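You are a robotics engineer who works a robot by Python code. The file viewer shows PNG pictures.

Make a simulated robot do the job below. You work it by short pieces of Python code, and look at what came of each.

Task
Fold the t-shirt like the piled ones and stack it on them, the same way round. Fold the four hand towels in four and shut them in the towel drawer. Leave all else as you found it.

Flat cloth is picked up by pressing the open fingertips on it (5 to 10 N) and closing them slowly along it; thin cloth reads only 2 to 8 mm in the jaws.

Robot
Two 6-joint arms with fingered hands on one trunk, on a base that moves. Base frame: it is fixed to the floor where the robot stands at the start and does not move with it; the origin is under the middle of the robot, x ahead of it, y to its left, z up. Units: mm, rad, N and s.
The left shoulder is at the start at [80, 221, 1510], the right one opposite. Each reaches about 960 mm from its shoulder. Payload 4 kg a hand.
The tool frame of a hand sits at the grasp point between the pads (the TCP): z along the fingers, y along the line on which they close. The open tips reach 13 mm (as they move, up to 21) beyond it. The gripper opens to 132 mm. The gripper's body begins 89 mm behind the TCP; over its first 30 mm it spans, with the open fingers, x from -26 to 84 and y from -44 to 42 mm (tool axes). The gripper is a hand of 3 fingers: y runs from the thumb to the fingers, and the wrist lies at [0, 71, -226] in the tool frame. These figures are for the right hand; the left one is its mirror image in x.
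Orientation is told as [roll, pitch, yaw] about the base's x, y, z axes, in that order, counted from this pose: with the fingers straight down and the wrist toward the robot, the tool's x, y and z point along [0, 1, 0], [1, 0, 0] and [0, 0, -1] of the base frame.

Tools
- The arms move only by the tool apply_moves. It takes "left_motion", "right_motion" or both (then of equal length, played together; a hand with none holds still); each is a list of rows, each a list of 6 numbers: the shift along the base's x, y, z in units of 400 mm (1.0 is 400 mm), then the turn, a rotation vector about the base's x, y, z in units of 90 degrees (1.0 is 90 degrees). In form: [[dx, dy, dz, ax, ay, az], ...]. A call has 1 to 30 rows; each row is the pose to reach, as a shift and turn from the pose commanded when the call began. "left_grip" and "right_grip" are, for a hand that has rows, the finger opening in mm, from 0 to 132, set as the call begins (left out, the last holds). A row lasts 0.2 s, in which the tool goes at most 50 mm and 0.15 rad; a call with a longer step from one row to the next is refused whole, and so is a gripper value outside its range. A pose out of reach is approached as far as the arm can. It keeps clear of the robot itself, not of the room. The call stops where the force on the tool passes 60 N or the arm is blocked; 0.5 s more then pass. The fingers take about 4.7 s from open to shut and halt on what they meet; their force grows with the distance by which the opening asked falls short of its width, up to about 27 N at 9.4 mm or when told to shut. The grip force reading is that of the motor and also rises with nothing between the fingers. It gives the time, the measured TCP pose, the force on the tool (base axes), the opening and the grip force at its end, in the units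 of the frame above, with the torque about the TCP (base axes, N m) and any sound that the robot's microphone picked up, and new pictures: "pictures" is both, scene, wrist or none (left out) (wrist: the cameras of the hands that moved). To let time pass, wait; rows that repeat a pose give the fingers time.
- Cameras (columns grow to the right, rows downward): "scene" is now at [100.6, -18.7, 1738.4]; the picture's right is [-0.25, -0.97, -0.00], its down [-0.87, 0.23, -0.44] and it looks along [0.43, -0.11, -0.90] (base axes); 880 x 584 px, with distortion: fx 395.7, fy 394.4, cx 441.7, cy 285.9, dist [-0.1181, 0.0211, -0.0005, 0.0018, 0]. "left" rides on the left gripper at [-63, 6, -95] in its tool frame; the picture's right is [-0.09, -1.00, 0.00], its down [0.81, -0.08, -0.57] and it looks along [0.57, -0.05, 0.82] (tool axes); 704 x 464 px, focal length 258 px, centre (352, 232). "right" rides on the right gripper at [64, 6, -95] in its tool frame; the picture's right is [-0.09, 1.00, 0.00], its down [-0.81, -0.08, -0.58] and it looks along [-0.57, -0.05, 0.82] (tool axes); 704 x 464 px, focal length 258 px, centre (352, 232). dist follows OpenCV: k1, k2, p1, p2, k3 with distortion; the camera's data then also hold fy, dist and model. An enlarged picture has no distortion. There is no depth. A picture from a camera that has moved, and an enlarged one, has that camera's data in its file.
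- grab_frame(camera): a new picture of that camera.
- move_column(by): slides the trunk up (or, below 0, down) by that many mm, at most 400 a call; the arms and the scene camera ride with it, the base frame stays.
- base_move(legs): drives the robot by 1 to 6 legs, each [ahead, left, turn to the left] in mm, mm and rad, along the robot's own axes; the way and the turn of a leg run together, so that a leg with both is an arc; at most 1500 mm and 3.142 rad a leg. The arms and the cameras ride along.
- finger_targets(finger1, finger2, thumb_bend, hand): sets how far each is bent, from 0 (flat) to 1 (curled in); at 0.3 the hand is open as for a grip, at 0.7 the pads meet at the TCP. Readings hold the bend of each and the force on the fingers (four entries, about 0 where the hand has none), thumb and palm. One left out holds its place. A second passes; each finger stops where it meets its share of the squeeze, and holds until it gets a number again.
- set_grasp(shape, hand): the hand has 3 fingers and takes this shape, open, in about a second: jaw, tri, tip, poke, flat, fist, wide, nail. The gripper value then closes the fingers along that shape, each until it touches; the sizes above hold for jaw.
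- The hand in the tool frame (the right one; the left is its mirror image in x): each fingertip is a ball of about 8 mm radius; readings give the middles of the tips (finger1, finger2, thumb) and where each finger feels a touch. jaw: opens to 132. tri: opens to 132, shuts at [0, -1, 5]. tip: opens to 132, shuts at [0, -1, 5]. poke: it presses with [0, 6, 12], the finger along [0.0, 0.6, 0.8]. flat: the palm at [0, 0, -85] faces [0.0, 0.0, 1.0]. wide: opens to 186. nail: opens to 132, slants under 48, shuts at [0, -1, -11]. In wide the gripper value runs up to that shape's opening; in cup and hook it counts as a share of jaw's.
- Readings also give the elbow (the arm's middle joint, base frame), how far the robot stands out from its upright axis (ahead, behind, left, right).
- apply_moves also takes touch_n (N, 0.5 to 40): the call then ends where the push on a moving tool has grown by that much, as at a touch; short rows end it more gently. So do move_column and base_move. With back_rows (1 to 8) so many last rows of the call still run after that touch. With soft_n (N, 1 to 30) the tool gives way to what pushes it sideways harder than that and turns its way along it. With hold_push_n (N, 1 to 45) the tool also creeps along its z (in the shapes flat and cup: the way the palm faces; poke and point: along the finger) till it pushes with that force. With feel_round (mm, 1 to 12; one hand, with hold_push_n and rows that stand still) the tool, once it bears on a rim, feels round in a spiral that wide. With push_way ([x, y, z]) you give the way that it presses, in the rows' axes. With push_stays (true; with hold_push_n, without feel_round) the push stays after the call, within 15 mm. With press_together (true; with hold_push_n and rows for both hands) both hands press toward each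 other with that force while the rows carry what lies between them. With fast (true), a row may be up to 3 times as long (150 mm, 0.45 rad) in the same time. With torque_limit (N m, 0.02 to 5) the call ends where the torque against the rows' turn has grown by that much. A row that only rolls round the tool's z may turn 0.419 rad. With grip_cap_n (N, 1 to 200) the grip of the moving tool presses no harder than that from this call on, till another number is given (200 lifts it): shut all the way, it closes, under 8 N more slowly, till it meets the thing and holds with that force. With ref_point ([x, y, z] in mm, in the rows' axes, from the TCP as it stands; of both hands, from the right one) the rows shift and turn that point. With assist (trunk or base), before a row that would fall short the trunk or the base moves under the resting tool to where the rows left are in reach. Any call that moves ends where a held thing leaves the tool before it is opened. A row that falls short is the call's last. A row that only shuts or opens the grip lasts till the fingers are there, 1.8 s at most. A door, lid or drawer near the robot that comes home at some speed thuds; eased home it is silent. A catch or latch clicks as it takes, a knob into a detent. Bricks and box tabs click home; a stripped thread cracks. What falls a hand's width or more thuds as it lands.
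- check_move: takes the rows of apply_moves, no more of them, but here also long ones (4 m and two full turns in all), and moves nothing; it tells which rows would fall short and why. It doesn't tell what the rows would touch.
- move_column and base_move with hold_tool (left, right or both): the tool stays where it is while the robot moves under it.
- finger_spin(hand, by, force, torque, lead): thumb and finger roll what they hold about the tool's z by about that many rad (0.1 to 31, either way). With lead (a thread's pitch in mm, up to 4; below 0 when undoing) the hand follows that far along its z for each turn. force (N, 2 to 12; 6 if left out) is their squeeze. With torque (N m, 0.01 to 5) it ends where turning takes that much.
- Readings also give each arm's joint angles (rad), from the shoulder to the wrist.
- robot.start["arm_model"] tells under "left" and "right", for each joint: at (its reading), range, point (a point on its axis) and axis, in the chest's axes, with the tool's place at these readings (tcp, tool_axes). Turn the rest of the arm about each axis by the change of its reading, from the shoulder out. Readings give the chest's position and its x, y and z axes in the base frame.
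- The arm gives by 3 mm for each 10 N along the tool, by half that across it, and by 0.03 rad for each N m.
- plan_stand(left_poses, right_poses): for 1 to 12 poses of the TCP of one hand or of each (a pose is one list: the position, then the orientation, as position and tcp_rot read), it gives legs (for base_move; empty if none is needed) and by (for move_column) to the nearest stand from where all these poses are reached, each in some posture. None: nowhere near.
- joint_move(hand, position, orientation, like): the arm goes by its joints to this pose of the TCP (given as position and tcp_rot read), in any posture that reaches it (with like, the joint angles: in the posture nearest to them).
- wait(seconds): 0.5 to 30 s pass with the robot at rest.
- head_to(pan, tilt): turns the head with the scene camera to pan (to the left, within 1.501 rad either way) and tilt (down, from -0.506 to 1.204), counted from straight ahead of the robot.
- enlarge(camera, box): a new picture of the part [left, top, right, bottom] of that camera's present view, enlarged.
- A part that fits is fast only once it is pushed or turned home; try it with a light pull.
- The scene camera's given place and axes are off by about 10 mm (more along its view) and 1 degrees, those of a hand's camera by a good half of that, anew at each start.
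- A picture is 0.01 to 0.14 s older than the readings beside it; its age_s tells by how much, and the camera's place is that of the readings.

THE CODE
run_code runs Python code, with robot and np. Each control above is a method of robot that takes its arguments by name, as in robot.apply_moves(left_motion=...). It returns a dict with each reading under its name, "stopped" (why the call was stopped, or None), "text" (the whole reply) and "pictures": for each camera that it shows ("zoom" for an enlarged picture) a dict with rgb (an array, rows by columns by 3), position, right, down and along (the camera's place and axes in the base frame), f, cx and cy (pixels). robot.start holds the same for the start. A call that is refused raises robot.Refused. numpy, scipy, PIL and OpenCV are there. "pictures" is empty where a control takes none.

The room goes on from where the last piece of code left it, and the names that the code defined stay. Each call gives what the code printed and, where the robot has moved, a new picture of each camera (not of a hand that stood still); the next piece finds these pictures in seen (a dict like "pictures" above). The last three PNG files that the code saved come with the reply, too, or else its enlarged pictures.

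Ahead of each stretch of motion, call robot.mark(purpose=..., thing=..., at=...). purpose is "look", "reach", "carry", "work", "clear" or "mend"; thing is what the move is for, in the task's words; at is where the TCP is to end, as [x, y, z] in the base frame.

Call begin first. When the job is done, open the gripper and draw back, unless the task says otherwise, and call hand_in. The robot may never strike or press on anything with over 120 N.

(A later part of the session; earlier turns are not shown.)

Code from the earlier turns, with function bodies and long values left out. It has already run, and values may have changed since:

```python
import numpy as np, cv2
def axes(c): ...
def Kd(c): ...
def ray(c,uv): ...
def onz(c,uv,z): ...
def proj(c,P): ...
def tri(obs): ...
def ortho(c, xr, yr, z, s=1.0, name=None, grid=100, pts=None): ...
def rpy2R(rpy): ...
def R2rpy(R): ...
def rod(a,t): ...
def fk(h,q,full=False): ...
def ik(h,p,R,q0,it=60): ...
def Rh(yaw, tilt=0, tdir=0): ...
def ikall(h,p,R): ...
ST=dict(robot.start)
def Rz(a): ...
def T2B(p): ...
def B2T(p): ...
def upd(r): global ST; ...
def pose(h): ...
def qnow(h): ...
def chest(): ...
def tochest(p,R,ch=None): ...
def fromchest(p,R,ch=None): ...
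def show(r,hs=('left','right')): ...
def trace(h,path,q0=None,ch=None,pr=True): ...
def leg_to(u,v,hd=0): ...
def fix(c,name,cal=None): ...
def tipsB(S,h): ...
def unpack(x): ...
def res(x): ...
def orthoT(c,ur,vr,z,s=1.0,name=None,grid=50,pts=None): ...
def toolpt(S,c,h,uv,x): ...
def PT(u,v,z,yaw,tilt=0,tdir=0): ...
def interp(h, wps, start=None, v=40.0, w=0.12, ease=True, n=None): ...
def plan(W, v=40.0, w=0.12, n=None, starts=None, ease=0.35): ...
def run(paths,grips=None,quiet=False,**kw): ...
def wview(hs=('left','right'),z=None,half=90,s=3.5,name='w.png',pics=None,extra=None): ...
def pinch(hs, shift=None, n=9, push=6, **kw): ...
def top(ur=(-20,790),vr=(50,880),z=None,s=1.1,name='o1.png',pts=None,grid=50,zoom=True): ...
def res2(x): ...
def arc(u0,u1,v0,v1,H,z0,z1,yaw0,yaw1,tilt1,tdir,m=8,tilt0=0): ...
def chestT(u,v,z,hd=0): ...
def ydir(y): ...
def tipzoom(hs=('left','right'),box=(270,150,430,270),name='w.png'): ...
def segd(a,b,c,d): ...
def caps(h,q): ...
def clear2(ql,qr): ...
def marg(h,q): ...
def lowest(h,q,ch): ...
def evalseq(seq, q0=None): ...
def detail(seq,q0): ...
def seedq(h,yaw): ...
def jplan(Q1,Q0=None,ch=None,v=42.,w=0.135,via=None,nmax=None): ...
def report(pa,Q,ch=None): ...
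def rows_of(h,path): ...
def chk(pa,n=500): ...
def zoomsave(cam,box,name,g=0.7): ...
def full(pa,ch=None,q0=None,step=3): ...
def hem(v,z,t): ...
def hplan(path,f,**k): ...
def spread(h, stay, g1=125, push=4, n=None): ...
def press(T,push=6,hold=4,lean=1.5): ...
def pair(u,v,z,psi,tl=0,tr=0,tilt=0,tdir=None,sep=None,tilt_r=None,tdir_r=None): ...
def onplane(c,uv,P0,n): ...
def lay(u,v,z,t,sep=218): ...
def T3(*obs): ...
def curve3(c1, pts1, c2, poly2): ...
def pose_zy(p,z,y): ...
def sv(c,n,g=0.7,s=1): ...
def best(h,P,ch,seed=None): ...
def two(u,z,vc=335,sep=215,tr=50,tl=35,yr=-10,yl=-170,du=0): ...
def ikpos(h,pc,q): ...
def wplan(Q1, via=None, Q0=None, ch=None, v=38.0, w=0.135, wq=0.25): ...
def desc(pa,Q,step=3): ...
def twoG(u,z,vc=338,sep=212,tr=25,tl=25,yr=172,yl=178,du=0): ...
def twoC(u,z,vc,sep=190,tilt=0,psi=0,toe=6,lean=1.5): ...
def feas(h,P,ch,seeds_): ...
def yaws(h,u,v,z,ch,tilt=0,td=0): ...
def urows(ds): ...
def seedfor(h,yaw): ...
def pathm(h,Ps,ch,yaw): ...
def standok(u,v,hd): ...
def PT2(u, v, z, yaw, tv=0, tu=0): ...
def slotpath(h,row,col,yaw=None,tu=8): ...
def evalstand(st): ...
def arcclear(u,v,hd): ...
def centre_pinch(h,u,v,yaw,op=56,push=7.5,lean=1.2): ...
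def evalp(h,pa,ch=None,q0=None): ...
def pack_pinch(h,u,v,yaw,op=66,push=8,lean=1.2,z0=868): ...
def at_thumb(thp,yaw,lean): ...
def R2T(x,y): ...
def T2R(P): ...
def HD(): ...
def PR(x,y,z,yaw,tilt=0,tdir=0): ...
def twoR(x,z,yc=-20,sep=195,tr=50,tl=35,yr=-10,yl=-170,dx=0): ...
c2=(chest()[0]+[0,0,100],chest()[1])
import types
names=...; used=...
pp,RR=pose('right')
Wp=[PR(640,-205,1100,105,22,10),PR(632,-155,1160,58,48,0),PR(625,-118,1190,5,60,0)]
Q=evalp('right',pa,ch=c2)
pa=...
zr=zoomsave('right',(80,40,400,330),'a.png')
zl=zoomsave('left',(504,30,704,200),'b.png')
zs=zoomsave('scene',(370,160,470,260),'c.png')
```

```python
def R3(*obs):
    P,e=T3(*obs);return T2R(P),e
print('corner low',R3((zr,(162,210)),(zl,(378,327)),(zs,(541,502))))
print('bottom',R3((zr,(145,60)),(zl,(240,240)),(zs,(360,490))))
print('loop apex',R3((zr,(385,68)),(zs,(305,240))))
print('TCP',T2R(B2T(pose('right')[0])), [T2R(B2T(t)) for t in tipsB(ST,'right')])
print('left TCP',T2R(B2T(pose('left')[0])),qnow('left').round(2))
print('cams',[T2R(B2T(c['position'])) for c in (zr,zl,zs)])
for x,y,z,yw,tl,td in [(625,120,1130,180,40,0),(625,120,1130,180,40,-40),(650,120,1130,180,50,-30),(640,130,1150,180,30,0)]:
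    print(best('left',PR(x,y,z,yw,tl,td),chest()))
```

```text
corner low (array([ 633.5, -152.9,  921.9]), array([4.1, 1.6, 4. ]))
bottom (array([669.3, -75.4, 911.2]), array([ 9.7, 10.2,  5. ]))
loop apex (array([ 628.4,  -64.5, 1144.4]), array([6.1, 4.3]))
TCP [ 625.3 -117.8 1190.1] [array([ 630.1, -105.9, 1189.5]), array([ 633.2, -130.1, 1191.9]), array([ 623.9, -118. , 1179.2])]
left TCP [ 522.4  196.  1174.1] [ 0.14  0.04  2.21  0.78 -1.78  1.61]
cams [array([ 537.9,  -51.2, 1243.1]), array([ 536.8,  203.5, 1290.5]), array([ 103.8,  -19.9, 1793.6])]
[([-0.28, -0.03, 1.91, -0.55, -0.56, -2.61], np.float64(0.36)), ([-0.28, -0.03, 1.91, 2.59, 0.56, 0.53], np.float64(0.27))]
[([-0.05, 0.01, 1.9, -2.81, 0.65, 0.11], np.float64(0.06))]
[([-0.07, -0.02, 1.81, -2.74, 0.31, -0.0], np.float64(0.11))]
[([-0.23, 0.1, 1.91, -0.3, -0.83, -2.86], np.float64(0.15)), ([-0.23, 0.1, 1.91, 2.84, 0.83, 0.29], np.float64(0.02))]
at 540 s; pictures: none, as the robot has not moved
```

```python
z1=zoomsave('right',(280,150,420,270),'a.png',g=0.55)
z2=zoomsave('scene',(430,180,520,280),'b.png')
c=robot.grab_frame(camera='scene')['pictures']['scene']
print(ST['right_finger forces'],ST.get('right_touch'),[k for k in ST if k.startswith('right')])
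print(robot.grab_frame(camera='right')['text'][:300])
```

```text
[0.0, 0.0, 0.0, 0.0, 0.0, 0.0] [[11.7, 25.4, 13.6], [-10.2, 25.4, 14.1], None] ['right_position', 'right_tcp_rot', 'right_ft_force', 'right_ft_torque', 'right_finger_gap', 'right_grasp_force', 'right_shape', 'right_bend', 'right_finger forces', 'right_fingertips', 'right_joint angles', 'right_elbow', "right joints allow a turn about the tool's z of", 'right_mean force', 'right_touch']
taken
at 540 s; pictures: a.png, b.png
```

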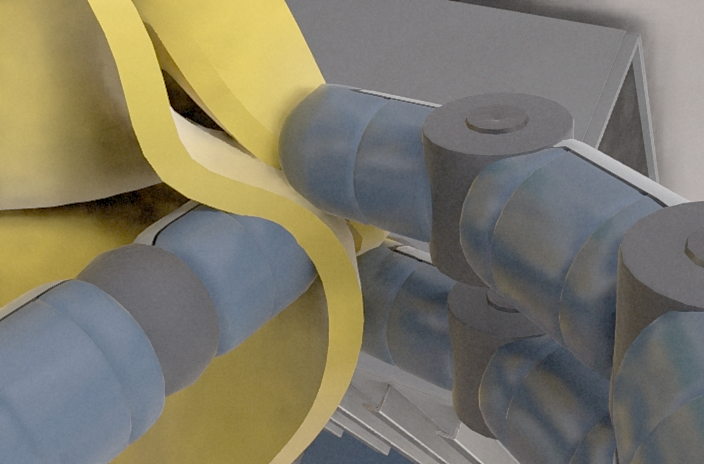

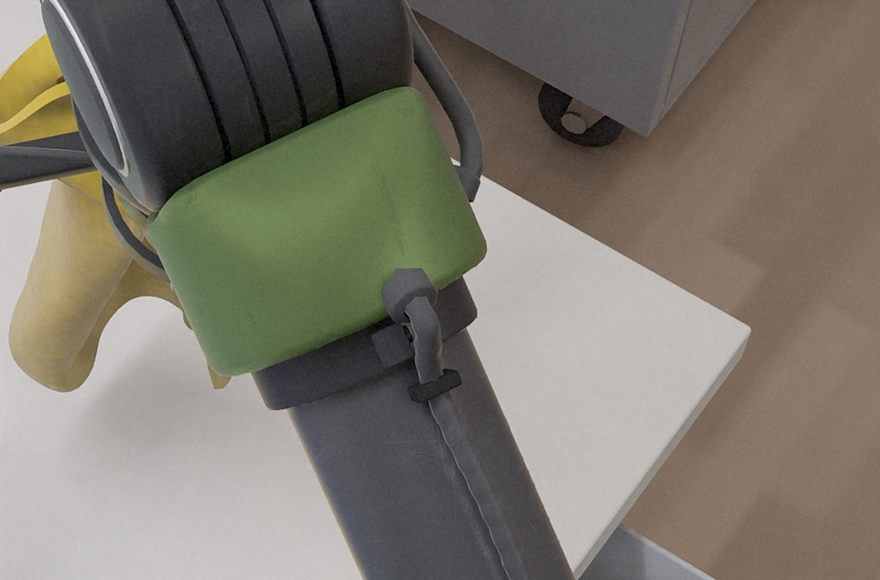

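```python
def RZ(c,uv,z): return np.array([T2R(B2T(p)) for p in onz(c,uv,z)])
print(RZ(zs,[(541,502),(520,470),(500,430),(470,412),(440,422),(415,460),(400,500),(370,503),(335,470)],920))
print(RZ(zr,[(162,210),(185,203),(210,199)],922))
print(RZ(zl,[(378,327),(388,293)],922))
# edge D->A
print([T2R(p[:3]).tolist()+[p[3]] for p in curve3(zl,[(378,327),(440,328),(500,333),(560,345),(620,356),(700,361)],zr,[(162,210),(170,224),(182,228),(190,250),(225,277),(245,285),(275,308),(308,328)])])
def twoR(x,z,yc=0,sep=225,tr=50,tl=None,yr=-8,yl=None,dx=0):
    tl=tr if tl is None else tl;yl=-yr if yl is None else yl
    return {'right':PR(x-dx/2,yc-sep/2,z,yr,tr,0),'left':PR(x+dx/2,yc+sep/2,z,yl,tl,0)}
CD=550
for yr in (0,-8,8):
    path=[(CD+40,1150,-10,225,56,None,yr),(CD+60,1077,-10,225,50,None,yr),(CD+150,1010,-10,225,45,None,yr),(CD+225,962,-10,225,42,None,yr),(CD+130,948,-10,225,40,None,yr),(CD+75,906,-10,225,35,None,yr),(CD+12,847,-10,225,27,None,yr)]
    o,q=evalseq([(chest(),twoR(*p)) for p in path],{'right':qnow('right'),'left':qnow('right')*[-1,1,1,-1,1,-1]})
    print(yr,o.round(2).T.tolist(),q['left'].round(2))
```

```text
[[ 634.6 -155.1  920. ]
 [ 653.8 -150.1  920. ]
 [ 677.5 -146.6  920. ]
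 [ 690.8 -135.5  920. ]
 [ 688.9 -120.6  920. ]
 [ 671.4 -104.6  920. ]
 [ 652.   -93.   920. ]
 [ 654.   -79.4  920. ]
 [ 675.5  -67.7  920. ]]
[[ 634.3 -150.5  922. ]
 [ 647.4 -150.4  922. ]
 [ 661.8 -152.5  922. ]]
[[ 633.  -153.6  922. ]
 [ 650.8 -155.9  922. ]]
[[632.2, -148.8, 927.1, np.float64(1.0)], [625.4, -149.4, 959.1, np.float64(0.0)], [616.9, -143.1, 991.7, np.float64(0.0)], [604.5, -125.8, 1028.9, np.float64(0.1)], [595.8, -116.2, 1055.1, np.float64(0.0)], [592.5, -123.1, 1071.3, np.float64(0.0)]]
0 [[0.01, 0.07, 0.01, 11.19, 0.0, 0.03, 0.11], [0.17, 0.27, 0.45, -0.09, 0.53, 0.51, 0.51], [53.0, 52.98, 53.0, 54.07, 53.0, 53.01, 53.04], [43.55, 55.92, 132.13, 248.66, 137.05, 110.78, 98.16], [1139.14, 1142.76, 1097.78, 1055.64, 1044.25, 1009.62, 959.95]] [-0.26  0.3   0.97  0.06 -1.49  0.25]
-8 [[0.16, 0.06, 0.01, 2.95, 807.83, 50.67, 40.62], [0.2, 0.29, 0.47, -0.3, -0.31, 0.0, 0.0], [56.03, 55.86, 55.88, 56.93, 290.85, 37.12, 40.24], [43.11, 55.6, 132.0, 253.32, 136.75, 110.44, 97.67], [1138.66, 1142.19, 1097.61, 1054.97, 1044.17, 1009.56, 959.92]] [-0.24  0.29  0.99 -2.86  1.47 -2.81]
8 [[0.01, 0.07, 0.01, 14.0, 813.74, 71.46, 79.06], [0.15, 0.25, 0.44, -0.17, -0.28, 0.0, 0.0], [52.54, 52.52, 52.54, 53.91, 173.95, 80.13, 84.56], [43.32, 55.62, 131.57, 247.83, 137.7, 111.66, 99.49], [1139.47, 1143.16, 1097.6, 1056.14, 1044.08, 1009.47, 959.83]] [-0.28  0.31  0.95 -0.03 -1.5   0.17]
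at 540 s; pictures: none, as the robot has not moved
```

```python
Drel=np.array([633-625.3,-152+117.8,922-1190])
def Hz(p,az,el=0,roll=0):
    # fingers horizontal toward azimuth az (robot frame), left camera above
    return PR(*p,az+90,90-el,az)
res=[]
for psi,tdo in [(-20,0),(-35,0),(-35,15),(-50,20),(-50,0)]:
  for x,y,z in [(620,0,1230),(620,-50,1230),(580,-20,1240),(650,20,1240)]:
    Pr=PR(x,y,z,5+psi,60,psi+tdo)
    qr,e,m=best('right',Pr,chest(),qnow('right'))
    D_=np.array([x,y,z])+Rz(np.radians(psi))@Drel
    Pl=Hz(D_+Rz(np.radians(psi))@[8,0,24],psi,3)
    ql,e2,m2=best('left',Pl,chest(),np.array([0.,0.2,1.5,0.3,-0.3,1.6]))
    print(psi,tdo,(x,y,z),'R',qr.round(2),round(e),round(m,2),'L',ql.round(2),round(e2),round(m2,2),np.round(clear2(ql,qr)),round(lowest('left',ql,chest())))
```

```text
-20 0 (620, 0, 1230) R [-0.61  0.41  1.78 -0.35 -2.01  0.73] 0 0.0 L [-0.31  0.17  0.88  2.03 -0.85 -0.65] 0 0.53 [136.  63.] 943
-20 0 (620, -50, 1230) R [-0.52  0.35  1.88 -0.34 -2.01  0.64] 3 0.0 L [-0.43  0.24  0.78  2.17 -0.77 -0.76] 0 0.43 [137.  68.] 943
-20 0 (580, -20, 1240) R [-0.63  0.32  1.95 -0.37 -2.01  0.71] 25 0.0 L [-0.4   0.05  1.06  2.05 -0.74 -0.62] 0 0.54 [147.  33.] 953
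-20 0 (650, 20, 1240) R [-0.61  0.51  1.65 -0.35 -1.98  0.74] 0 0.03 L [-0.24  0.23  0.83  1.97 -0.9  -0.6 ] 0 0.48 [136.  82.] 953
-35 0 (620, 0, 1230) R [-0.65  0.5   1.63 -0.4  -2.01  1.  ] 11 0.0 L [-0.18  0.25  0.76  1.78 -1.18 -0.56] 0 0.41 [139.  93.] 943
-35 0 (620, -50, 1230) R [-0.57  0.43  1.74 -0.39 -2.01  0.91] 15 0.0 L [-0.3   0.3   0.68  1.87 -1.08 -0.61] 0 0.33 [141.  96.] 943
-35 0 (580, -20, 1240) R [-0.67  0.41  1.82 -0.42 -2.01  0.98] 39 0.0 L [-0.26  0.11  1.    1.78 -1.09 -0.47] 0 0.65 [151.  52.] 953
-35 0 (650, 20, 1240) R [-0.64  0.6   1.49 -0.39 -2.    1.02] 0 0.0 L [-0.12  0.33  0.68  1.75 -1.23 -0.55] 0 0.33 [136. 120.] 953
-35 15 (620, 0, 1230) R [-0.59  0.37  1.84 -0.23 -1.89  0.95] 0 0.11 L [-0.18  0.25  0.76  1.78 -1.18 -0.56] 0 0.41 [135.  81.] 943
-35 15 (620, -50, 1230) R [-0.5   0.32  1.93 -0.2  -1.91  0.86] 0 0.1 L [-0.3   0.3   0.68  1.87 -1.08 -0.61] 0 0.33 [135.  78.] 943
-35 15 (580, -20, 1240) R [-0.61  0.29  2.   -0.24 -1.98  0.94] 0 0.03 L [-0.26  0.11  1.    1.78 -1.09 -0.47] 0 0.65 [135.  52.] 953
-35 15 (650, 20, 1240) R [-0.59  0.47  1.71 -0.23 -1.87  0.95] 0 0.14 L [-0.12  0.33  0.68  1.75 -1.23 -0.55] 0 0.33 [135. 104.] 953
-50 20 (620, 0, 1230) R [-0.62  0.41  1.77 -0.27 -1.86  1.2 ] 0 0.15 L [-0.09  0.46  0.41  1.6  -1.48 -0.66] 0 0.06 [135.  86.] 943
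-50 20 (620, -50, 1230) R [-0.53  0.35  1.87 -0.24 -1.88  1.12] 0 0.13 L [-0.2   0.57  0.21  1.68 -1.4  -0.76] 1 -0.14 [134.  82.] 944
-50 20 (580, -20, 1240) R [-0.64  0.33  1.94 -0.28 -1.94  1.19] 0 0.06 L [-0.15  0.23  0.83  1.61 -1.42 -0.48] 0 0.48 [135.  65.] 953
-50 20 (650, 20, 1240) R [-0.62  0.51  1.64 -0.26 -1.83  1.21] 0 0.18 L [-0.04  0.57  0.28  1.56 -1.51 -0.69] 44 -0.07 [131. 110.] 958
-50 0 (620, 0, 1230) R [-0.66  0.6   1.45 -0.4  -2.01  1.28] 17 0.0 L [-0.09  0.46  0.41  1.6  -1.48 -0.66] 0 0.06 [116. 126.] 943
-50 0 (620, -50, 1230) R [-0.58  0.53  1.58 -0.41 -2.01  1.19] 25 0.0 L [-0.2   0.57  0.21  1.68 -1.4  -0.76] 1 -0.14 [105. 119.] 944
-50 0 (580, -20, 1240) R [-0.68  0.51  1.66 -0.43 -2.01  1.25] 49 0.0 L [-0.15  0.23  0.83  1.61 -1.42 -0.48] 0 0.48 [151.  90.] 953
-50 0 (650, 20, 1240) R [-0.65  0.71  1.29 -0.39 -2.01  1.3 ] 2 0.0 L [-0.04  0.57  0.28  1.56 -1.51 -0.69] 44 -0.07 [105. 150.] 958
at 540 s; pictures: none, as the robot has not moved
```

```python
psi=-25
Pr=PR(625,-25,1238,5+psi,66,-14)
print(best('right',Pr,chest(),qnow('right')))
D_=np.array([625,-25,1238])+Rz(np.radians(psi))@(Drel+[6,0,0])
print(D_)
Pl=Hz(D_+Rz(np.radians(psi))@[-85,0,32],psi,6)
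print(best('left',Pl,chest()))
pa=plan({'right':[Pr],'left':[Pl]},v=32,w=0.11)
qq=full(pa);Q=evalp('left',pa);print(len(pa['left']))
```

```text
(array([-0.548,  0.295,  1.926, -0.278, -1.832,  0.732]), np.float64(0.022647492393945524), np.float64(0.17540195730991393))
[622.963 -61.786 970.   ]
[([-0.29, -0.08, 1.27, 1.8, -0.87, -0.37], np.float64(0.67)), ([-0.29, -0.08, 1.27, -1.35, 0.87, 2.78], np.float64(0.23))]
right worst err 0.2 min margin 0.16 max dq 0.06 end q [-0.55  0.29  1.93 -0.28 -1.83  0.73]
left worst err 0.1 min margin 0.31 max dq 0.23 end q [-0.29 -0.08  1.27  1.8  -0.87 -0.37]
clear [167. 117.  92. 117.] trunk -10.0
left worst err 0.1 min margin 0.31 max dq 0.23 end q [-0.29 -0.08  1.27  1.8  -0.87 -0.37]
marg [0.31, 0.41, 0.52, 0.69, 0.66, 0.65]
arm [172. 149. 132. 121. 124. 141.] trunk [37.  8. -8. -9. -1.  9.] low [1134, 1133, 1128, 1100, 1040, 988]
12
at 540 s; pictures: none, as the robot has not moved
```

```python
for x0,y0,psi in [(660,-25,-25),(660,0,-30),(645,10,-30)]:
    Pr=PR(x0,y0,1238,5+psi,66,-14)
    D_=np.array([x0,y0,1238])+Rz(np.radians(psi))@(Drel+[6,0,0])
    Pl=Hz(D_+Rz(np.radians(psi))@[-85,0,32],psi,6)
    Pm=PR(560,120,1075,78,58,-14)
    pa=plan({'right':[PR((625+x0)/2,(y0-118)/2,1218,5+psi/2,63,-7),Pr],'left':[Pm,Pl]},v=32,w=0.11)
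    qq=full(pa)
    print(best('left',Hz(D_+Rz(np.radians(psi))@[10,0,24],psi,3),chest(),qq['left']))
```

```text
right worst err 0.2 min margin 0.16 max dq 0.05 end q [-0.51  0.36  1.82 -0.26 -1.79  0.71]
left worst err 0.0 min margin 0.3 max dq 0.18 end q [-0.26  0.01  1.17  1.79 -0.9  -0.37]
clear [175. 148. 124. 126. 147.] trunk -4.0
(array([-0.3  ,  0.391,  0.572,  2.012, -0.959, -0.7  ]), np.float64(0.15318412724958708), np.float64(0.22174075612333521))
right worst err 0.2 min margin 0.16 max dq 0.07 end q [-0.55  0.38  1.79 -0.23 -1.74  0.82]
left worst err 0.0 min margin 0.31 max dq 0.2 end q [-0.12  0.03  1.15  1.68 -1.11 -0.33]
clear [172. 140. 119. 129.] trunk -4.0
(array([-0.207,  0.395,  0.565,  1.878, -1.098, -0.64 ]), np.float64(0.15209370897680832), np.float64(0.21479396926682348))
right worst err 0.2 min margin 0.16 max dq 0.07 end q [-0.58  0.36  1.82 -0.25 -1.76  0.84]
left worst err 0.0 min margin 0.31 max dq 0.2 end q [-0.1  -0.02  1.21  1.67 -1.13 -0.32]
clear [171. 134. 113. 127.] trunk -4.0
(array([-0.191,  0.312,  0.699,  1.842, -1.096, -0.581]), np.float64(0.04116698117653175), np.float64(0.3487246146564872))
at 540 s; pictures: none, as the robot has not moved
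```

```python
x0,y0,psi=645,0,-30
Pr=PR(x0,y0,1238,5+psi,66,-14)
D_=np.array([x0,y0,1238])+Rz(np.radians(psi))@(Drel+[6,0,0])
Pl=Hz(D_+Rz(np.radians(psi))@[-80,0,32],psi,6)
Pm=PR(575,150,1085,78,56,-14)
pa=plan({'right':[PR((625+x0)/2,(y0-118)/2,1218,5+psi/2,63,-7),Pr],'left':[Pm,Pl]},v=28,w=0.10)
qq=full(pa)
if chk(pa):
    robot.mark(purpose='mend',thing='yellow hand towel',at=[float(x) for x in Pl[0]])
    r=run(pa,{'left':44})
```

```text
right worst err 0.2 min margin 0.16 max dq 0.06 end q [-0.56  0.35  1.84 -0.24 -1.76  0.83]
left worst err 0.0 min margin 0.29 max dq 0.17 end q [-0.13 -0.    1.19  1.68 -1.1  -0.33]
clear [174. 146. 129. 129. 136.] trunk 8.0
t 543.5 stopped: None
right T [ 274.1  -95.9 1238.7] rot [ 23.2 -63.5 -89.4] F [-0.3, 0.5, -0.8] gap 0.0 gf 27.0 ff [0.0, 0.1, 0.0, 0.0, 0.0, 0.0] q [-0.56  0.35  1.85 -0.24 -1.77  0.83]
left T [ 218.6  -45.5 1002.1] rot [-83.8  -0.1   9.9] F [1.8, 0.0, -2.7] gap 44.2 gf 0.1 ff [0.0, 0.0, 0.0, 0.0, 0.0, 0.0] q [-0.13 -0.01  1.2   1.68 -1.09 -0.32]
robot T [-224.  314.] hd -39.4 chest z 1564.9
at 544 s; pictures: scene, right, left
```

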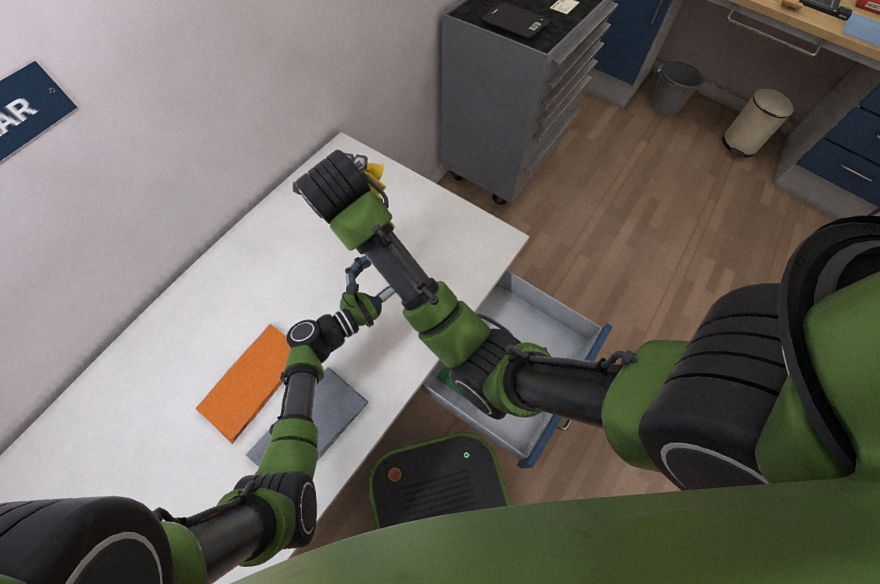

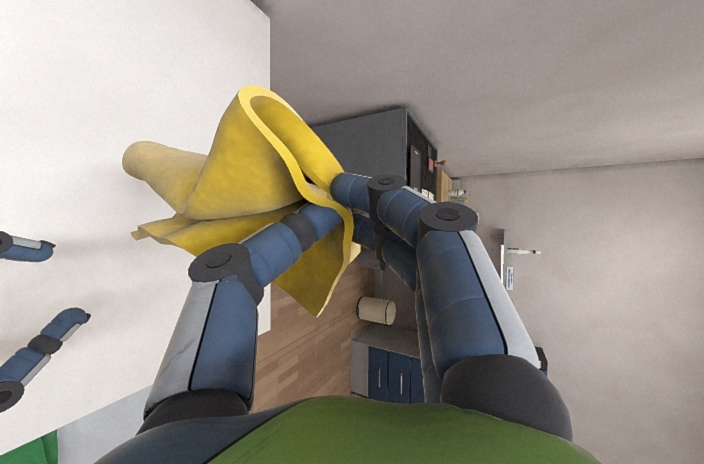

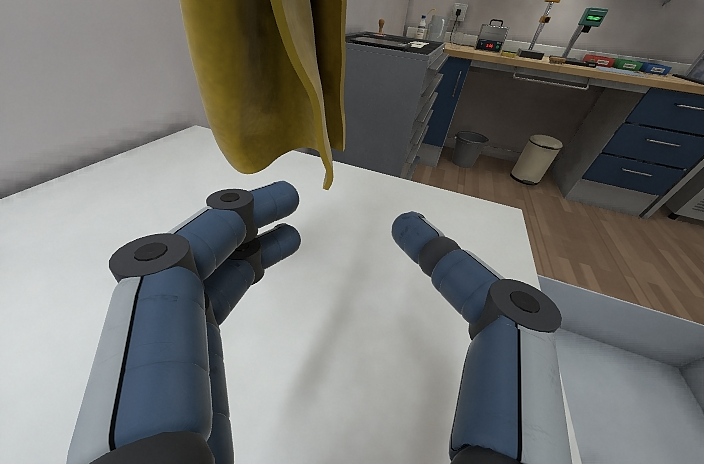

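```python
zr=zoomsave('right',(110,180,260,280),'a.png')
zl=zoomsave('left',(180,0,480,200),'b.png')
```

```text
at 544 s; pictures: a.png, b.png
```

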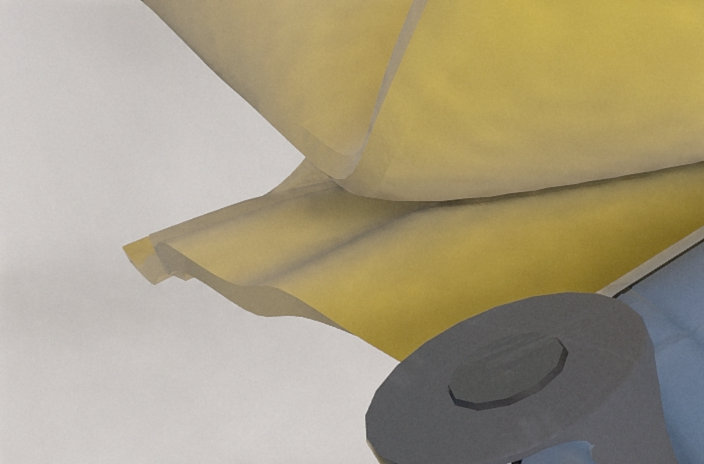

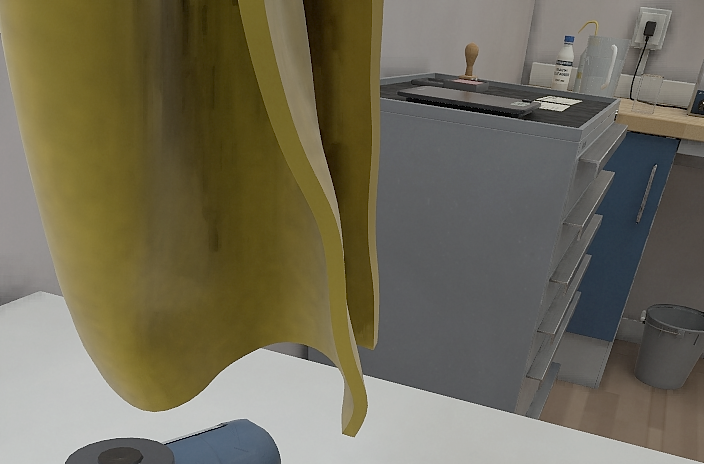

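```python
pl,Rl=pose('left')
def toolL(PTt): return ((T2B(PTt)-pl)@Rl).round(1)
P,e=T3((zl,(349,436)),(zr,(127,255)));print('D',T2R(P),e,toolL(P))
E=curve3(zl,[(349,436),(358,410),(348,365),(338,320),(333,240),(310,190),(280,130),(255,30)],zr,[(127,255),(145,275),(160,272),(165,258),(200,272),(260,302),(300,305),(345,328)])
for p in E: print(T2R(p[:3]),p[3],toolL(p[:3]))
zD=P[2]
print('bottom edge',[toolL(B2T(p)).tolist() for p in onz(zl,[(345,400),(330,362),(305,346),(270,346),(230,365),(190,402),(150,410),(110,385),(368,347)],zD)])
```

```text
D [645.5 -24.6 977.2] [1.8 3. ] [16.3 12.9 81.5]
[645.5 -24.6 977.2] 1.1 [16.3 12.9 81.5]
[642.1 -25.1 988.2] 0.0 [ 5.6 10.9 77.6]
[ 638.5  -19.4 1005.3] 0.1 [-10.7  14.   69.8]
[ 635.5  -14.5 1019.7] 0.0 [-24.5  16.8  63.2]
[ 636.2  -13.2 1038.6] 0.1 [-43.3  18.4  61.1]
[ 633.    -6.  1049.8] 0.0 [-53.7  23.   53.7]
[ 627.4    2.3 1061.3] 0.0 [-64.2  27.5  43.5]
[ 624.5    7.3 1075.6] 0.0 [-77.9  30.3  37. ]
bottom edge [[13.8, 16.3, 104.4], [10.7, 24.1, 133.0], [9.4, 35.1, 145.4], [9.7, 48.4, 142.7], [11.8, 59.9, 123.7], [14.9, 66.9, 94.8], [15.7, 77.7, 87.8], [14.2, 95.2, 101.9], [8.9, 10.1, 149.5]]
at 544 s; pictures: none, as the robot has not moved
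```

```python
tgt=pl+Rl@np.array([-4,14.5,81.])
tr_=T2R(B2T(tgt));print(tr_)
for el in (0,-4,-8):
    print(el,best('left',Hz(tr_,-24,el),chest(),qnow('left')))
Pg=Hz(tr_,-24,-5)
Pm=Hz(np.array(tr_)+Rz(np.radians(-24))@[-38,0,0],-25,-1)
pa=plan({'left':[Pm,Pg]},v=18,w=0.06);Q=evalp('left',pa)
if chk(pa):
    robot.mark(purpose='reach',thing='yellow hand towel',at=[float(x) for x in Pg[0]])
    r=run(pa,{'left':34})
    tipzoom(('left',),box=(250,100,460,280))
```

```text
[647.7 -24.2 997.4]
0 (array([-0.225,  0.273,  0.729,  1.98 , -1.013, -0.688]), np.float64(0.03291934074845543), np.float64(0.37881201520002716))
-4 (array([-0.225,  0.342,  0.558,  2.076, -1.095, -0.86 ]), np.float64(0.0061198670540724255), np.float64(0.20766084918747663))
-8 (array([-0.226,  0.516,  0.171,  2.187, -1.25 , -1.114]), np.float64(3.6779000152620984), np.float64(-0.17873650306916267))
left worst err 0.1 min margin 0.46 max dq 0.15 end q [-0.23  0.37  0.5   2.1  -1.12 -0.91]
marg [0.78, 0.56, 0.3]
arm [146. 147. 144.] trunk [39. 63. 78.] low [962, 944, 931]
t 546.1 stopped: None
left T [ 260.3 -117.2  997.3] rot [-95.3   0.1  15.8] F [2.0, 0.2, -2.9] gap 34.1 gf 0.0 ff [0.1, 0.0, 0.1, 0.1, 0.0, 0.0] q [-0.23  0.36  0.51  2.1  -1.12 -0.91]
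robot T [-224.  314.] hd -39.4 chest z 1564.9
at 546 s; pictures: scene, left, w.png
```

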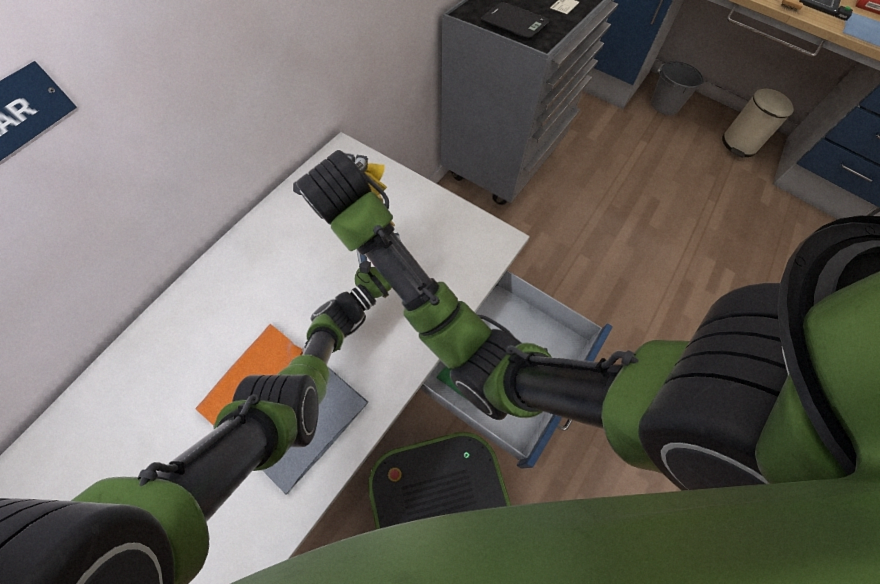

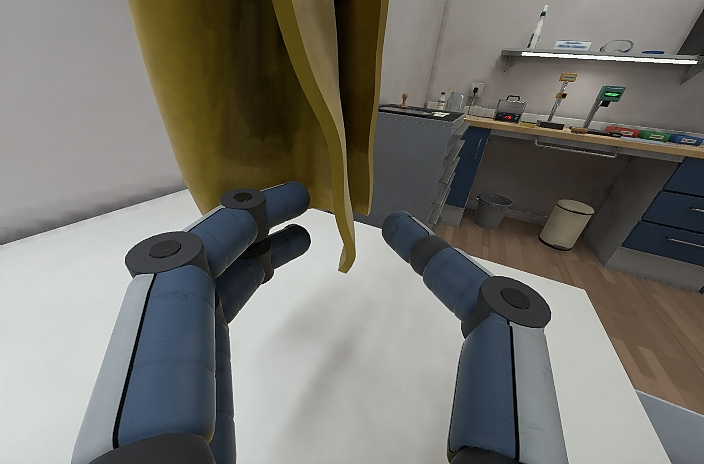

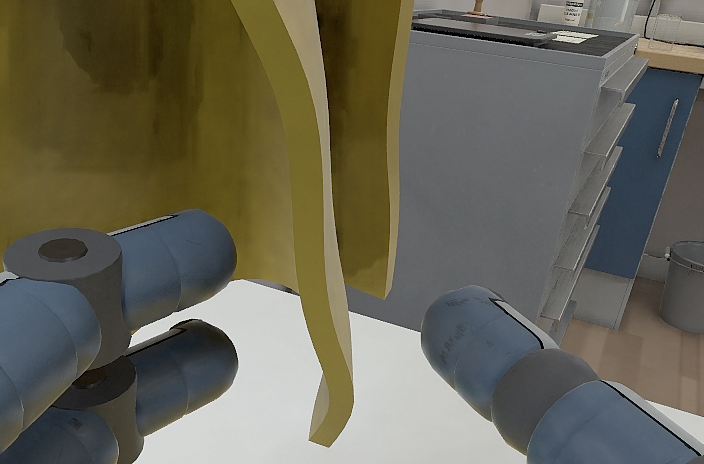

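```python
zl2=zoomsave('left',(250,100,460,280),'a.png')
pl,Rl=pose('left')
P,e=T3((zl,(349,436)),(zl2,(320,443)));print('D',toolL(P),e)
P,e=T3((zr,(127,255)),(zl2,(320,443)));print('D',toolL(P),e)
if -12<toolL(P)[2]<3:
    r=run({'left':[pose('left')]*8},{'left':0})
    tipzoom(('left',),box=(250,100,460,280))
```

```text
D [21.9  0.9 -1.6] [2.9 4.9]
D [17.9  0.7 -5. ] [7.1 7.4]
t 550.2 stopped: None
left T [ 260.2 -117.3  998.4] rot [-95.3   0.1  15.9] F [1.8, 0.4, -3.2] gap 0.0 gf 27.5 ff [0.0, 0.0, 0.0, 0.1, 0.0, 0.0] q [-0.23  0.35  0.53  2.1  -1.12 -0.9 ]
robot T [-224.  314.] hd -39.4 chest z 1564.9
at 550 s; pictures: scene, left, a.png, w.png
```

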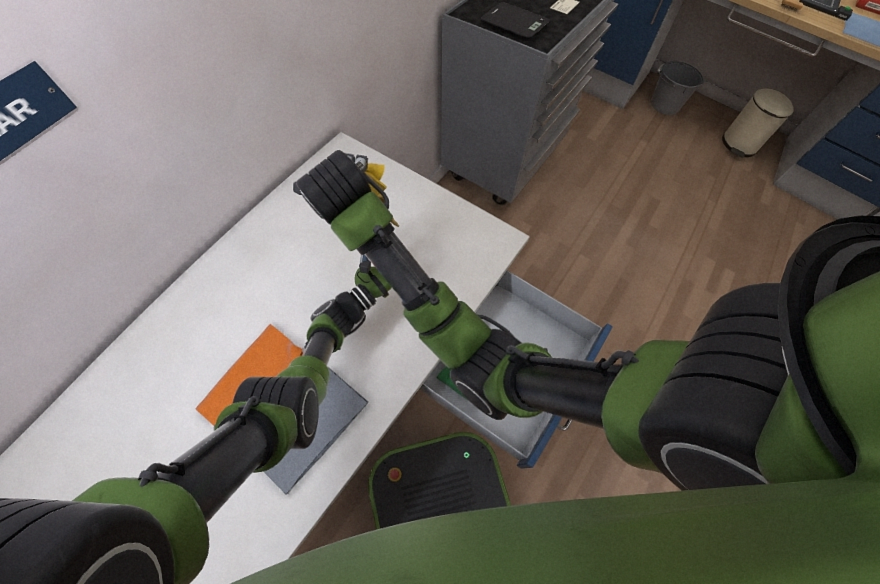

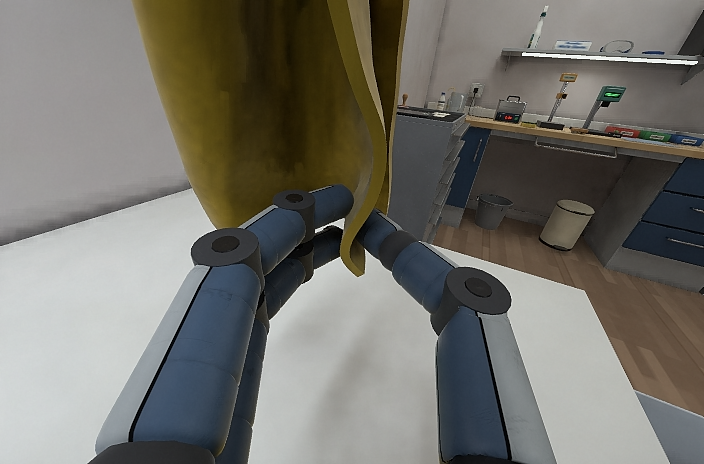

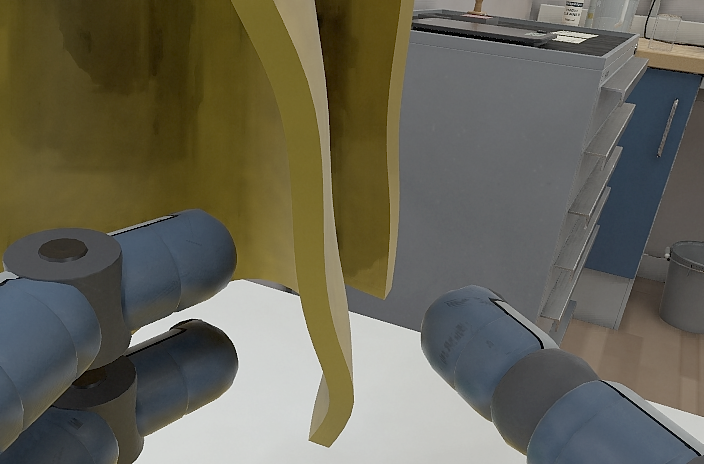

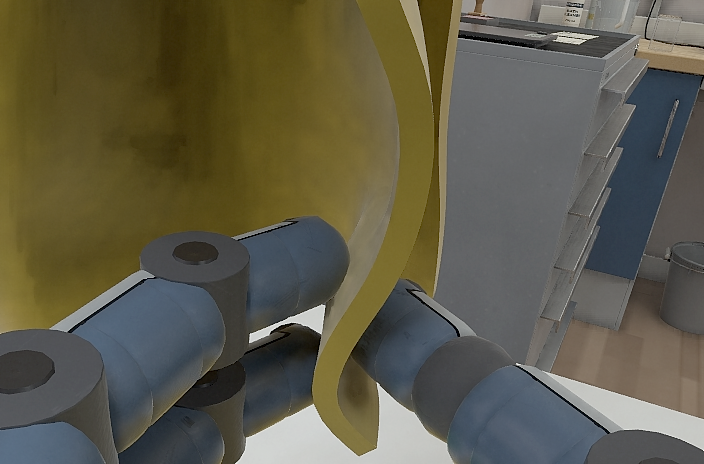

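```python
def HzR(p,az,el=0): return PR(*p,az-90,90-el,az)
WL=[PR(630,55,1040,45,84,-20),PR(625,105,1130,5,70,-10),PR(625,85,1200,-22,63,-5),PR(625,45,1232,-40,62,-5)]
WR=[PR(648,-60,1228,-25,67,-8),PR(645,-110,1180,-28,69,2),PR(630,-115,1125,-33,72,12),PR(615,-105,1085,-38,75,22)]
pa=plan({'left':WL,'right':WR},v=30,w=0.11)
qq=full(pa,step=2)
print(len(pa['left']),[round(np.linalg.norm(a[0]-b[0])) for a,b in zip(pa['left'],pa['right'])])
for az in (30,45,60):
    print(az,best('right',HzR((615,20,1005),az,0),chest(),qq['right']))
```

```text
left worst err 0.1 min margin 0.13 max dq 0.19 end q [-0.5   0.25  1.97 -0.57 -1.88 -0.26]
right worst err 0.0 min margin 0.25 max dq 0.09 end q [ 0.06 -0.03  1.68  0.97 -1.25  0.06]
clear [137. 130. 127. 122. 119. 117. 109.  97.  89.  84.  86.  91.  95.] trunk 26.0
25 [234, 228, 225, 222, 222, 221, 220, 220, 220, 221, 222, 223, 223, 223, 222, 219, 216, 214, 213, 213, 214, 213, 211, 210, 210]
30 (array([-0.17 ,  0.176,  0.894,  1.839, -1.121, -0.562]), np.float64(0.0634354242409809), np.float64(0.5444145725252707))
45 (array([-0.069,  0.364,  0.613,  1.66 , -1.442, -0.6  ]), np.float64(0.01095512368093631), np.float64(0.2629901132621686))
60 (array([-0.018,  0.649,  0.141,  1.458, -1.683, -0.787]), np.float64(30.297882210954665), np.float64(-0.20882438878745924))
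at 550 s; pictures: none, as the robot has not moved
```

```python
for P_ in [(625,45,1232,-55,62,-30),(625,45,1232,-55,58,-55),(625,45,1232,-55,66,-15),(625,20,1232,-55,55,-45),(600,20,1232,-55,55,-45),(625,20,1232,-55,45,-45),(625,20,1232,-60,50,-30)]:
    q,e,m=best('left',PR(*P_),chest(),qq['left']);print(P_,q.round(2),round(e),round(m,2),np.round(clear2(q,qq['right'])))
```

```text
(625, 45, 1232, -55, 62, -30) [-0.3   0.22  2.04 -0.18 -1.78 -0.59] 0 0.23 [138.  28.]
(625, 45, 1232, -55, 58, -55) [-0.11  0.37  1.87  0.26 -2.01 -0.71] 2 0.0 [154.  28.]
(625, 45, 1232, -55, 66, -15) [-0.45  0.17  2.03 -0.53 -1.69 -0.46] 0 0.32 [110.  28.]
(625, 20, 1232, -55, 55, -45) [-0.24  0.35  1.92  0.04 -1.99 -0.64] 0 0.02 [128.  28.]
(600, 20, 1232, -55, 55, -45) [-0.26  0.3   2.    0.04 -2.01 -0.62] 2 0.0 [121.  28.]
(625, 20, 1232, -55, 45, -45) [-0.28  0.45  1.84 -0.06 -2.01 -0.67] 46 0.0 [142.  28.]
(625, 20, 1232, -60, 50, -30) [-0.38  0.36  1.94 -0.32 -1.98 -0.69] 0 0.02 [121.  28.]
at 550 s; pictures: none, as the robot has not moved
```

```python
WL=[PR(630,55,1040,45,84,-20),PR(625,105,1130,3,71,-14),PR(625,85,1200,-30,65,-18),PR(625,45,1232,-55,63,-25)]
pa=plan({'left':WL,'right':WR},v=30,w=0.11)
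qq=full(pa,step=2)
if chk(pa):
    robot.mark(purpose='mend',thing='yellow hand towel',at=[float(x) for x in WL[-1][0]])
    r=run(pa)
```

```text
left worst err 0.2 min margin 0.26 max dq 0.19 end q [-0.35  0.2   2.05 -0.29 -1.74 -0.55]
right worst err 0.0 min margin 0.25 max dq 0.08 end q [ 0.06 -0.03  1.68  0.97 -1.25  0.06]
clear [137. 130. 127. 123. 121. 121. 113. 104. 102. 105. 115. 123. 129.] trunk 27.0
t 558.6 stopped: None
left T [ 287.4  -48.  1231.8] rot [  44.3  -50.2 -126.5] F [1.9, -0.2, -2.6] gap 0.0 gf 27.5 ff [0.1, 0.1, 0.0, 0.0, 0.1, 0.0] q [-0.35  0.19  2.06 -0.3  -1.75 -0.55]
right T [ 183.9 -157.  1085.4] rot [  72.6  -29.1 -109.7] F [0.0, 0.1, 0.4] gap 0.0 gf 27.2 ff [0.0, 0.0, 0.0, 0.1, 0.0, 0.0] q [ 0.05 -0.04  1.7   0.96 -1.24  0.07]
robot T [-224.  314.] hd -39.4 chest z 1564.9
at 559 s; pictures: scene, right, left
```

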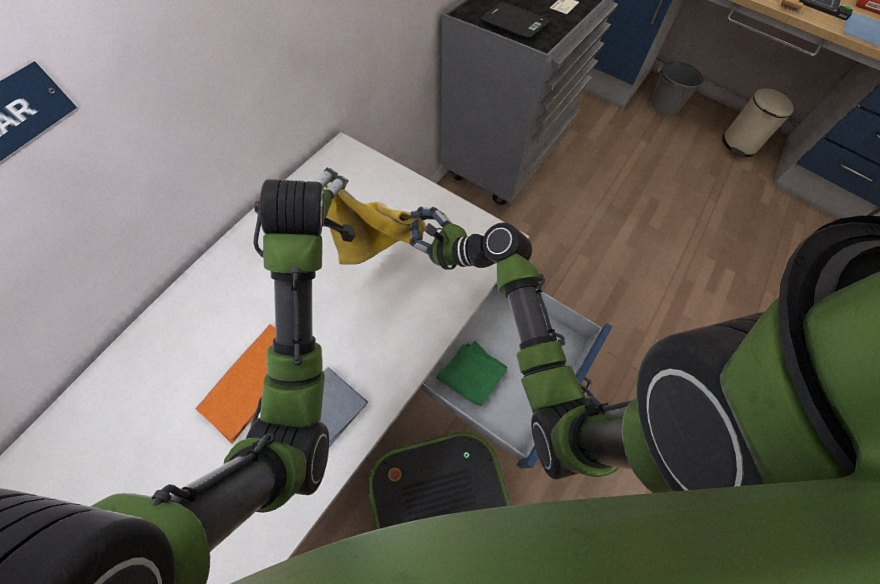

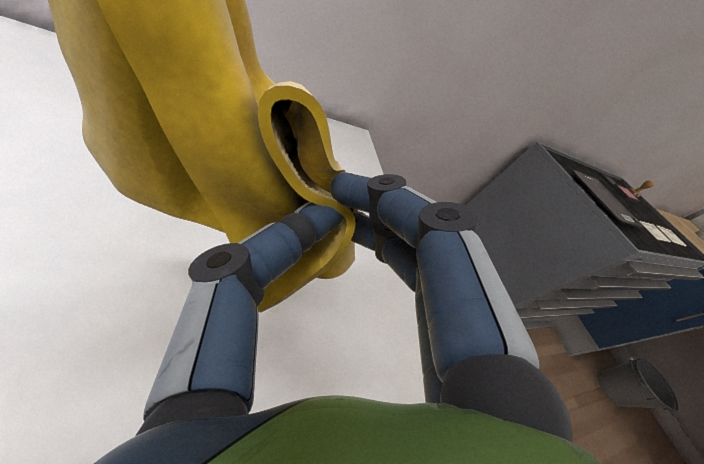

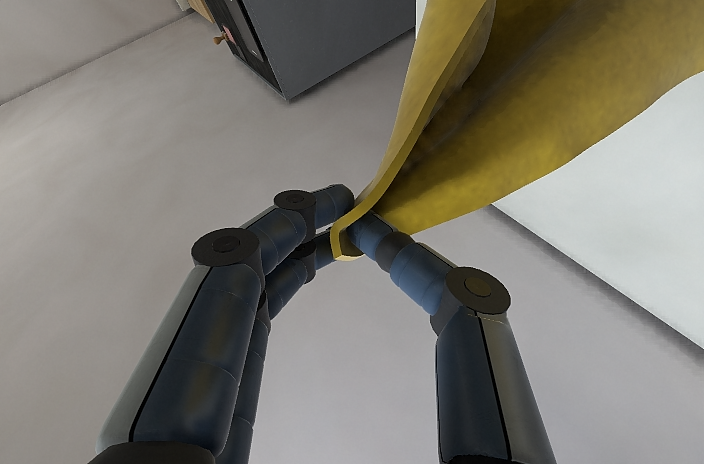

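```python
Pp=HzR((530,-50,1022),30,6)
pa=plan({'right':[PR(575,-110,1065,-46,79,25),Pp]},v=22,w=0.08)
pa['right']=[pose('right')]*3+pa['right']
Q=evalp('right',pa)
if chk(pa):
    robot.mark(purpose='clear',thing='yellow hand towel',at=[float(x) for x in Pp[0]])
    r=run(pa,{'right':40})
```

```text
right worst err 0.0 min margin 0.74 max dq 0.08 end q [ 0.01 -0.15  1.4   1.6  -1.23 -0.24]
marg [0.76, 0.76, 0.74, 0.74, 0.74, 0.76]
arm [129. 129. 148. 162. 170. 174.] trunk [28. 28. 16.  6.  1.  0.] low [1091, 1091, 1073, 1049, 1023, 998]
t 564.3 stopped: None
right T [ 153.6  -61.4 1022. ] rot [  84.     0.2 -110.2] F [0.2, -0.4, 0.2] gap 40.8 gf 0.2 ff [0.0, 0.0, 0.2, 0.1, 0.1, 0.0] q [ 0.01 -0.15  1.41  1.6  -1.23 -0.24]
robot T [-224.  314.] hd -39.4 chest z 1564.9
at 564 s; pictures: scene, right
```

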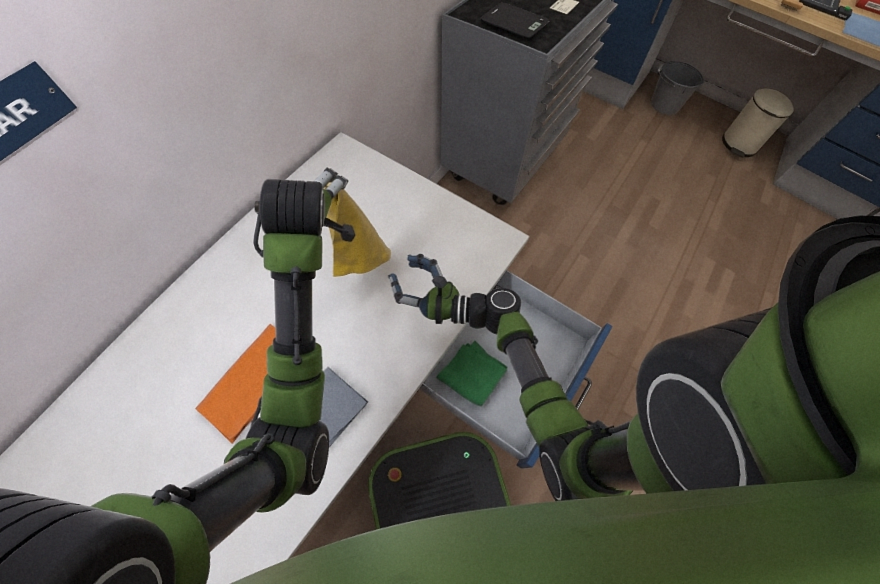

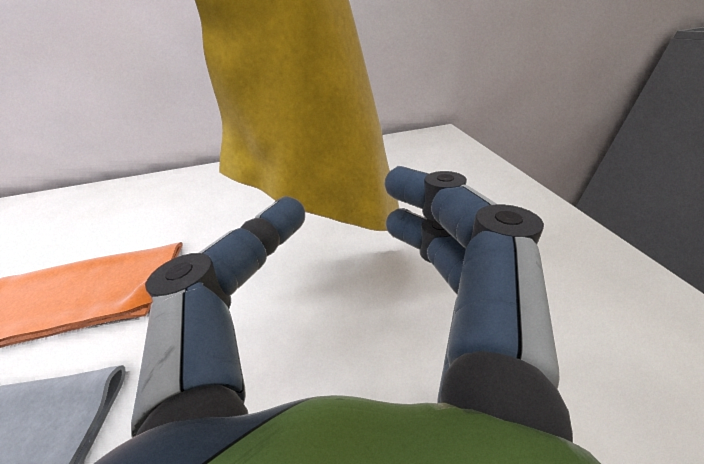

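```python
zr=zoomsave('right',(140,0,500,260),'a.png')
zs=zoomsave('scene',(300,160,420,290),'b.png')
cl=fix(robot.grab_frame(camera='left')['pictures']['left'],'left');sv(cl,'c.png')
```

```text
at 567 s; pictures: a.png, b.png, c.png
```

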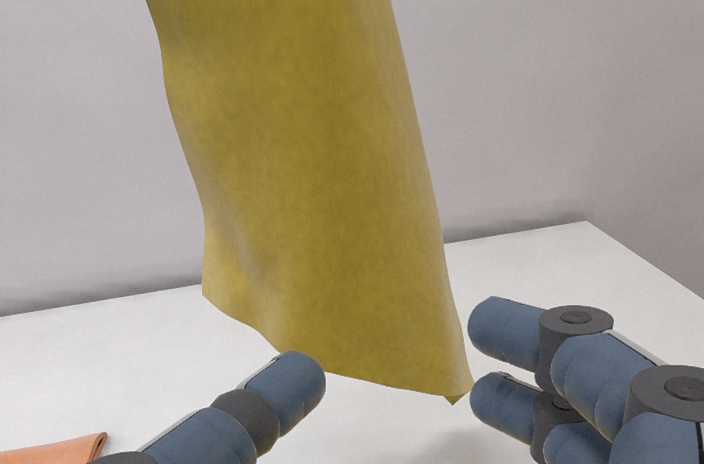

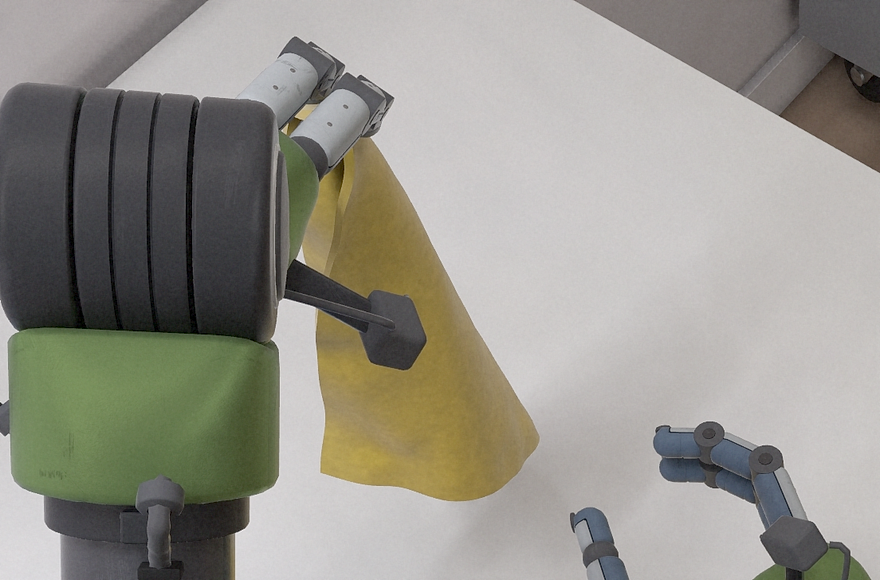

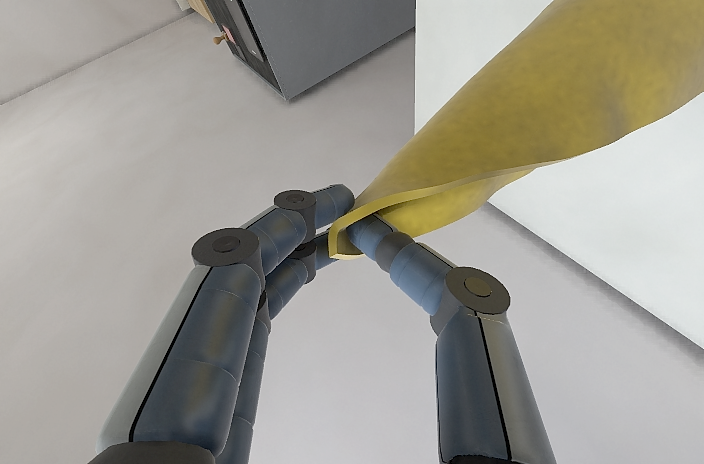

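```python
print('A',R3((zr,(203,293)),(zs,(321,472))))
E=curve3(zr,[(203,293),(204,230),(195,180),(170,110),(160,40),(147,2)],zs,[(321,472),(325,430),(319,380),(318,320),(322,280),(335,240),(345,180)])
for p in E: print('edge',T2R(p[:3]),p[3])
E=curve3(zr,[(203,293),(225,313),(255,328),(280,352),(330,373),(390,388),(450,397),(472,382)],zs,[(321,472),(360,482),(400,486),(430,497),(470,501),(500,489),(530,460),(540,437)])
for p in E: print('bottom',T2R(p[:3]),p[3])
print(T2R(B2T(pose('left')[0])))
```

```text
A (array([593.9, 108.5, 998.3]), array([9.9, 9.8]))
edge [593.9 108.5 998.3] 10.4
edge [ 596.5   99.3 1027.2] 0.3
edge [ 597.4   93.5 1049.5] 0.1
edge [ 594.2   88.8 1076.4] 0.2
edge [ 597.4   84.2 1097.7] 0.2
edge [ 595.8   81.9 1108.1] 0.1
bottom [ 540.8   32.2 1033.6] 2.6
bottom [ 546.6   32.9 1023. ] 3.1
bottom [571.3  54.5 996.9] 0.0
bottom [582.   55.9 977.2] 0.8
bottom [577.3  21.8 976.7] 0.0
bottom [599.3   5.7 956.7] 0.0
bottom [635.4  -8.6 927.5] 1.1
bottom [637.9 -14.  933.8] 16.3
[ 624.9   45.5 1231.7]
at 567 s; pictures: none, as the robot has not moved
```

```python
def ymask(c):
    im=c['rgb'].astype(float);r_,g_,b_=im[...,0],im[...,1],im[...,2]
    return (b_<0.62*g_)&(g_>0.68*r_)&(g_<1.02*r_)&(g_>25)
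import time
for i in range(3):
    c=robot.grab_frame(camera='right')['pictures']['right'];m=ymask(c)[:240,100:330]
    ys,xs=np.nonzero(m);print(xs.min()+100,m[160].argmax()+100,m[100].argmax()+100);time.sleep(0.3)
zr=zoomsave('right',(140,0,500,260),'a.png')
zs=zoomsave('scene',(300,160,420,290),'b.png')
```

```text
212 254 246
210 250 243
214 258 248
at 571 s; pictures: a.png, b.png
```

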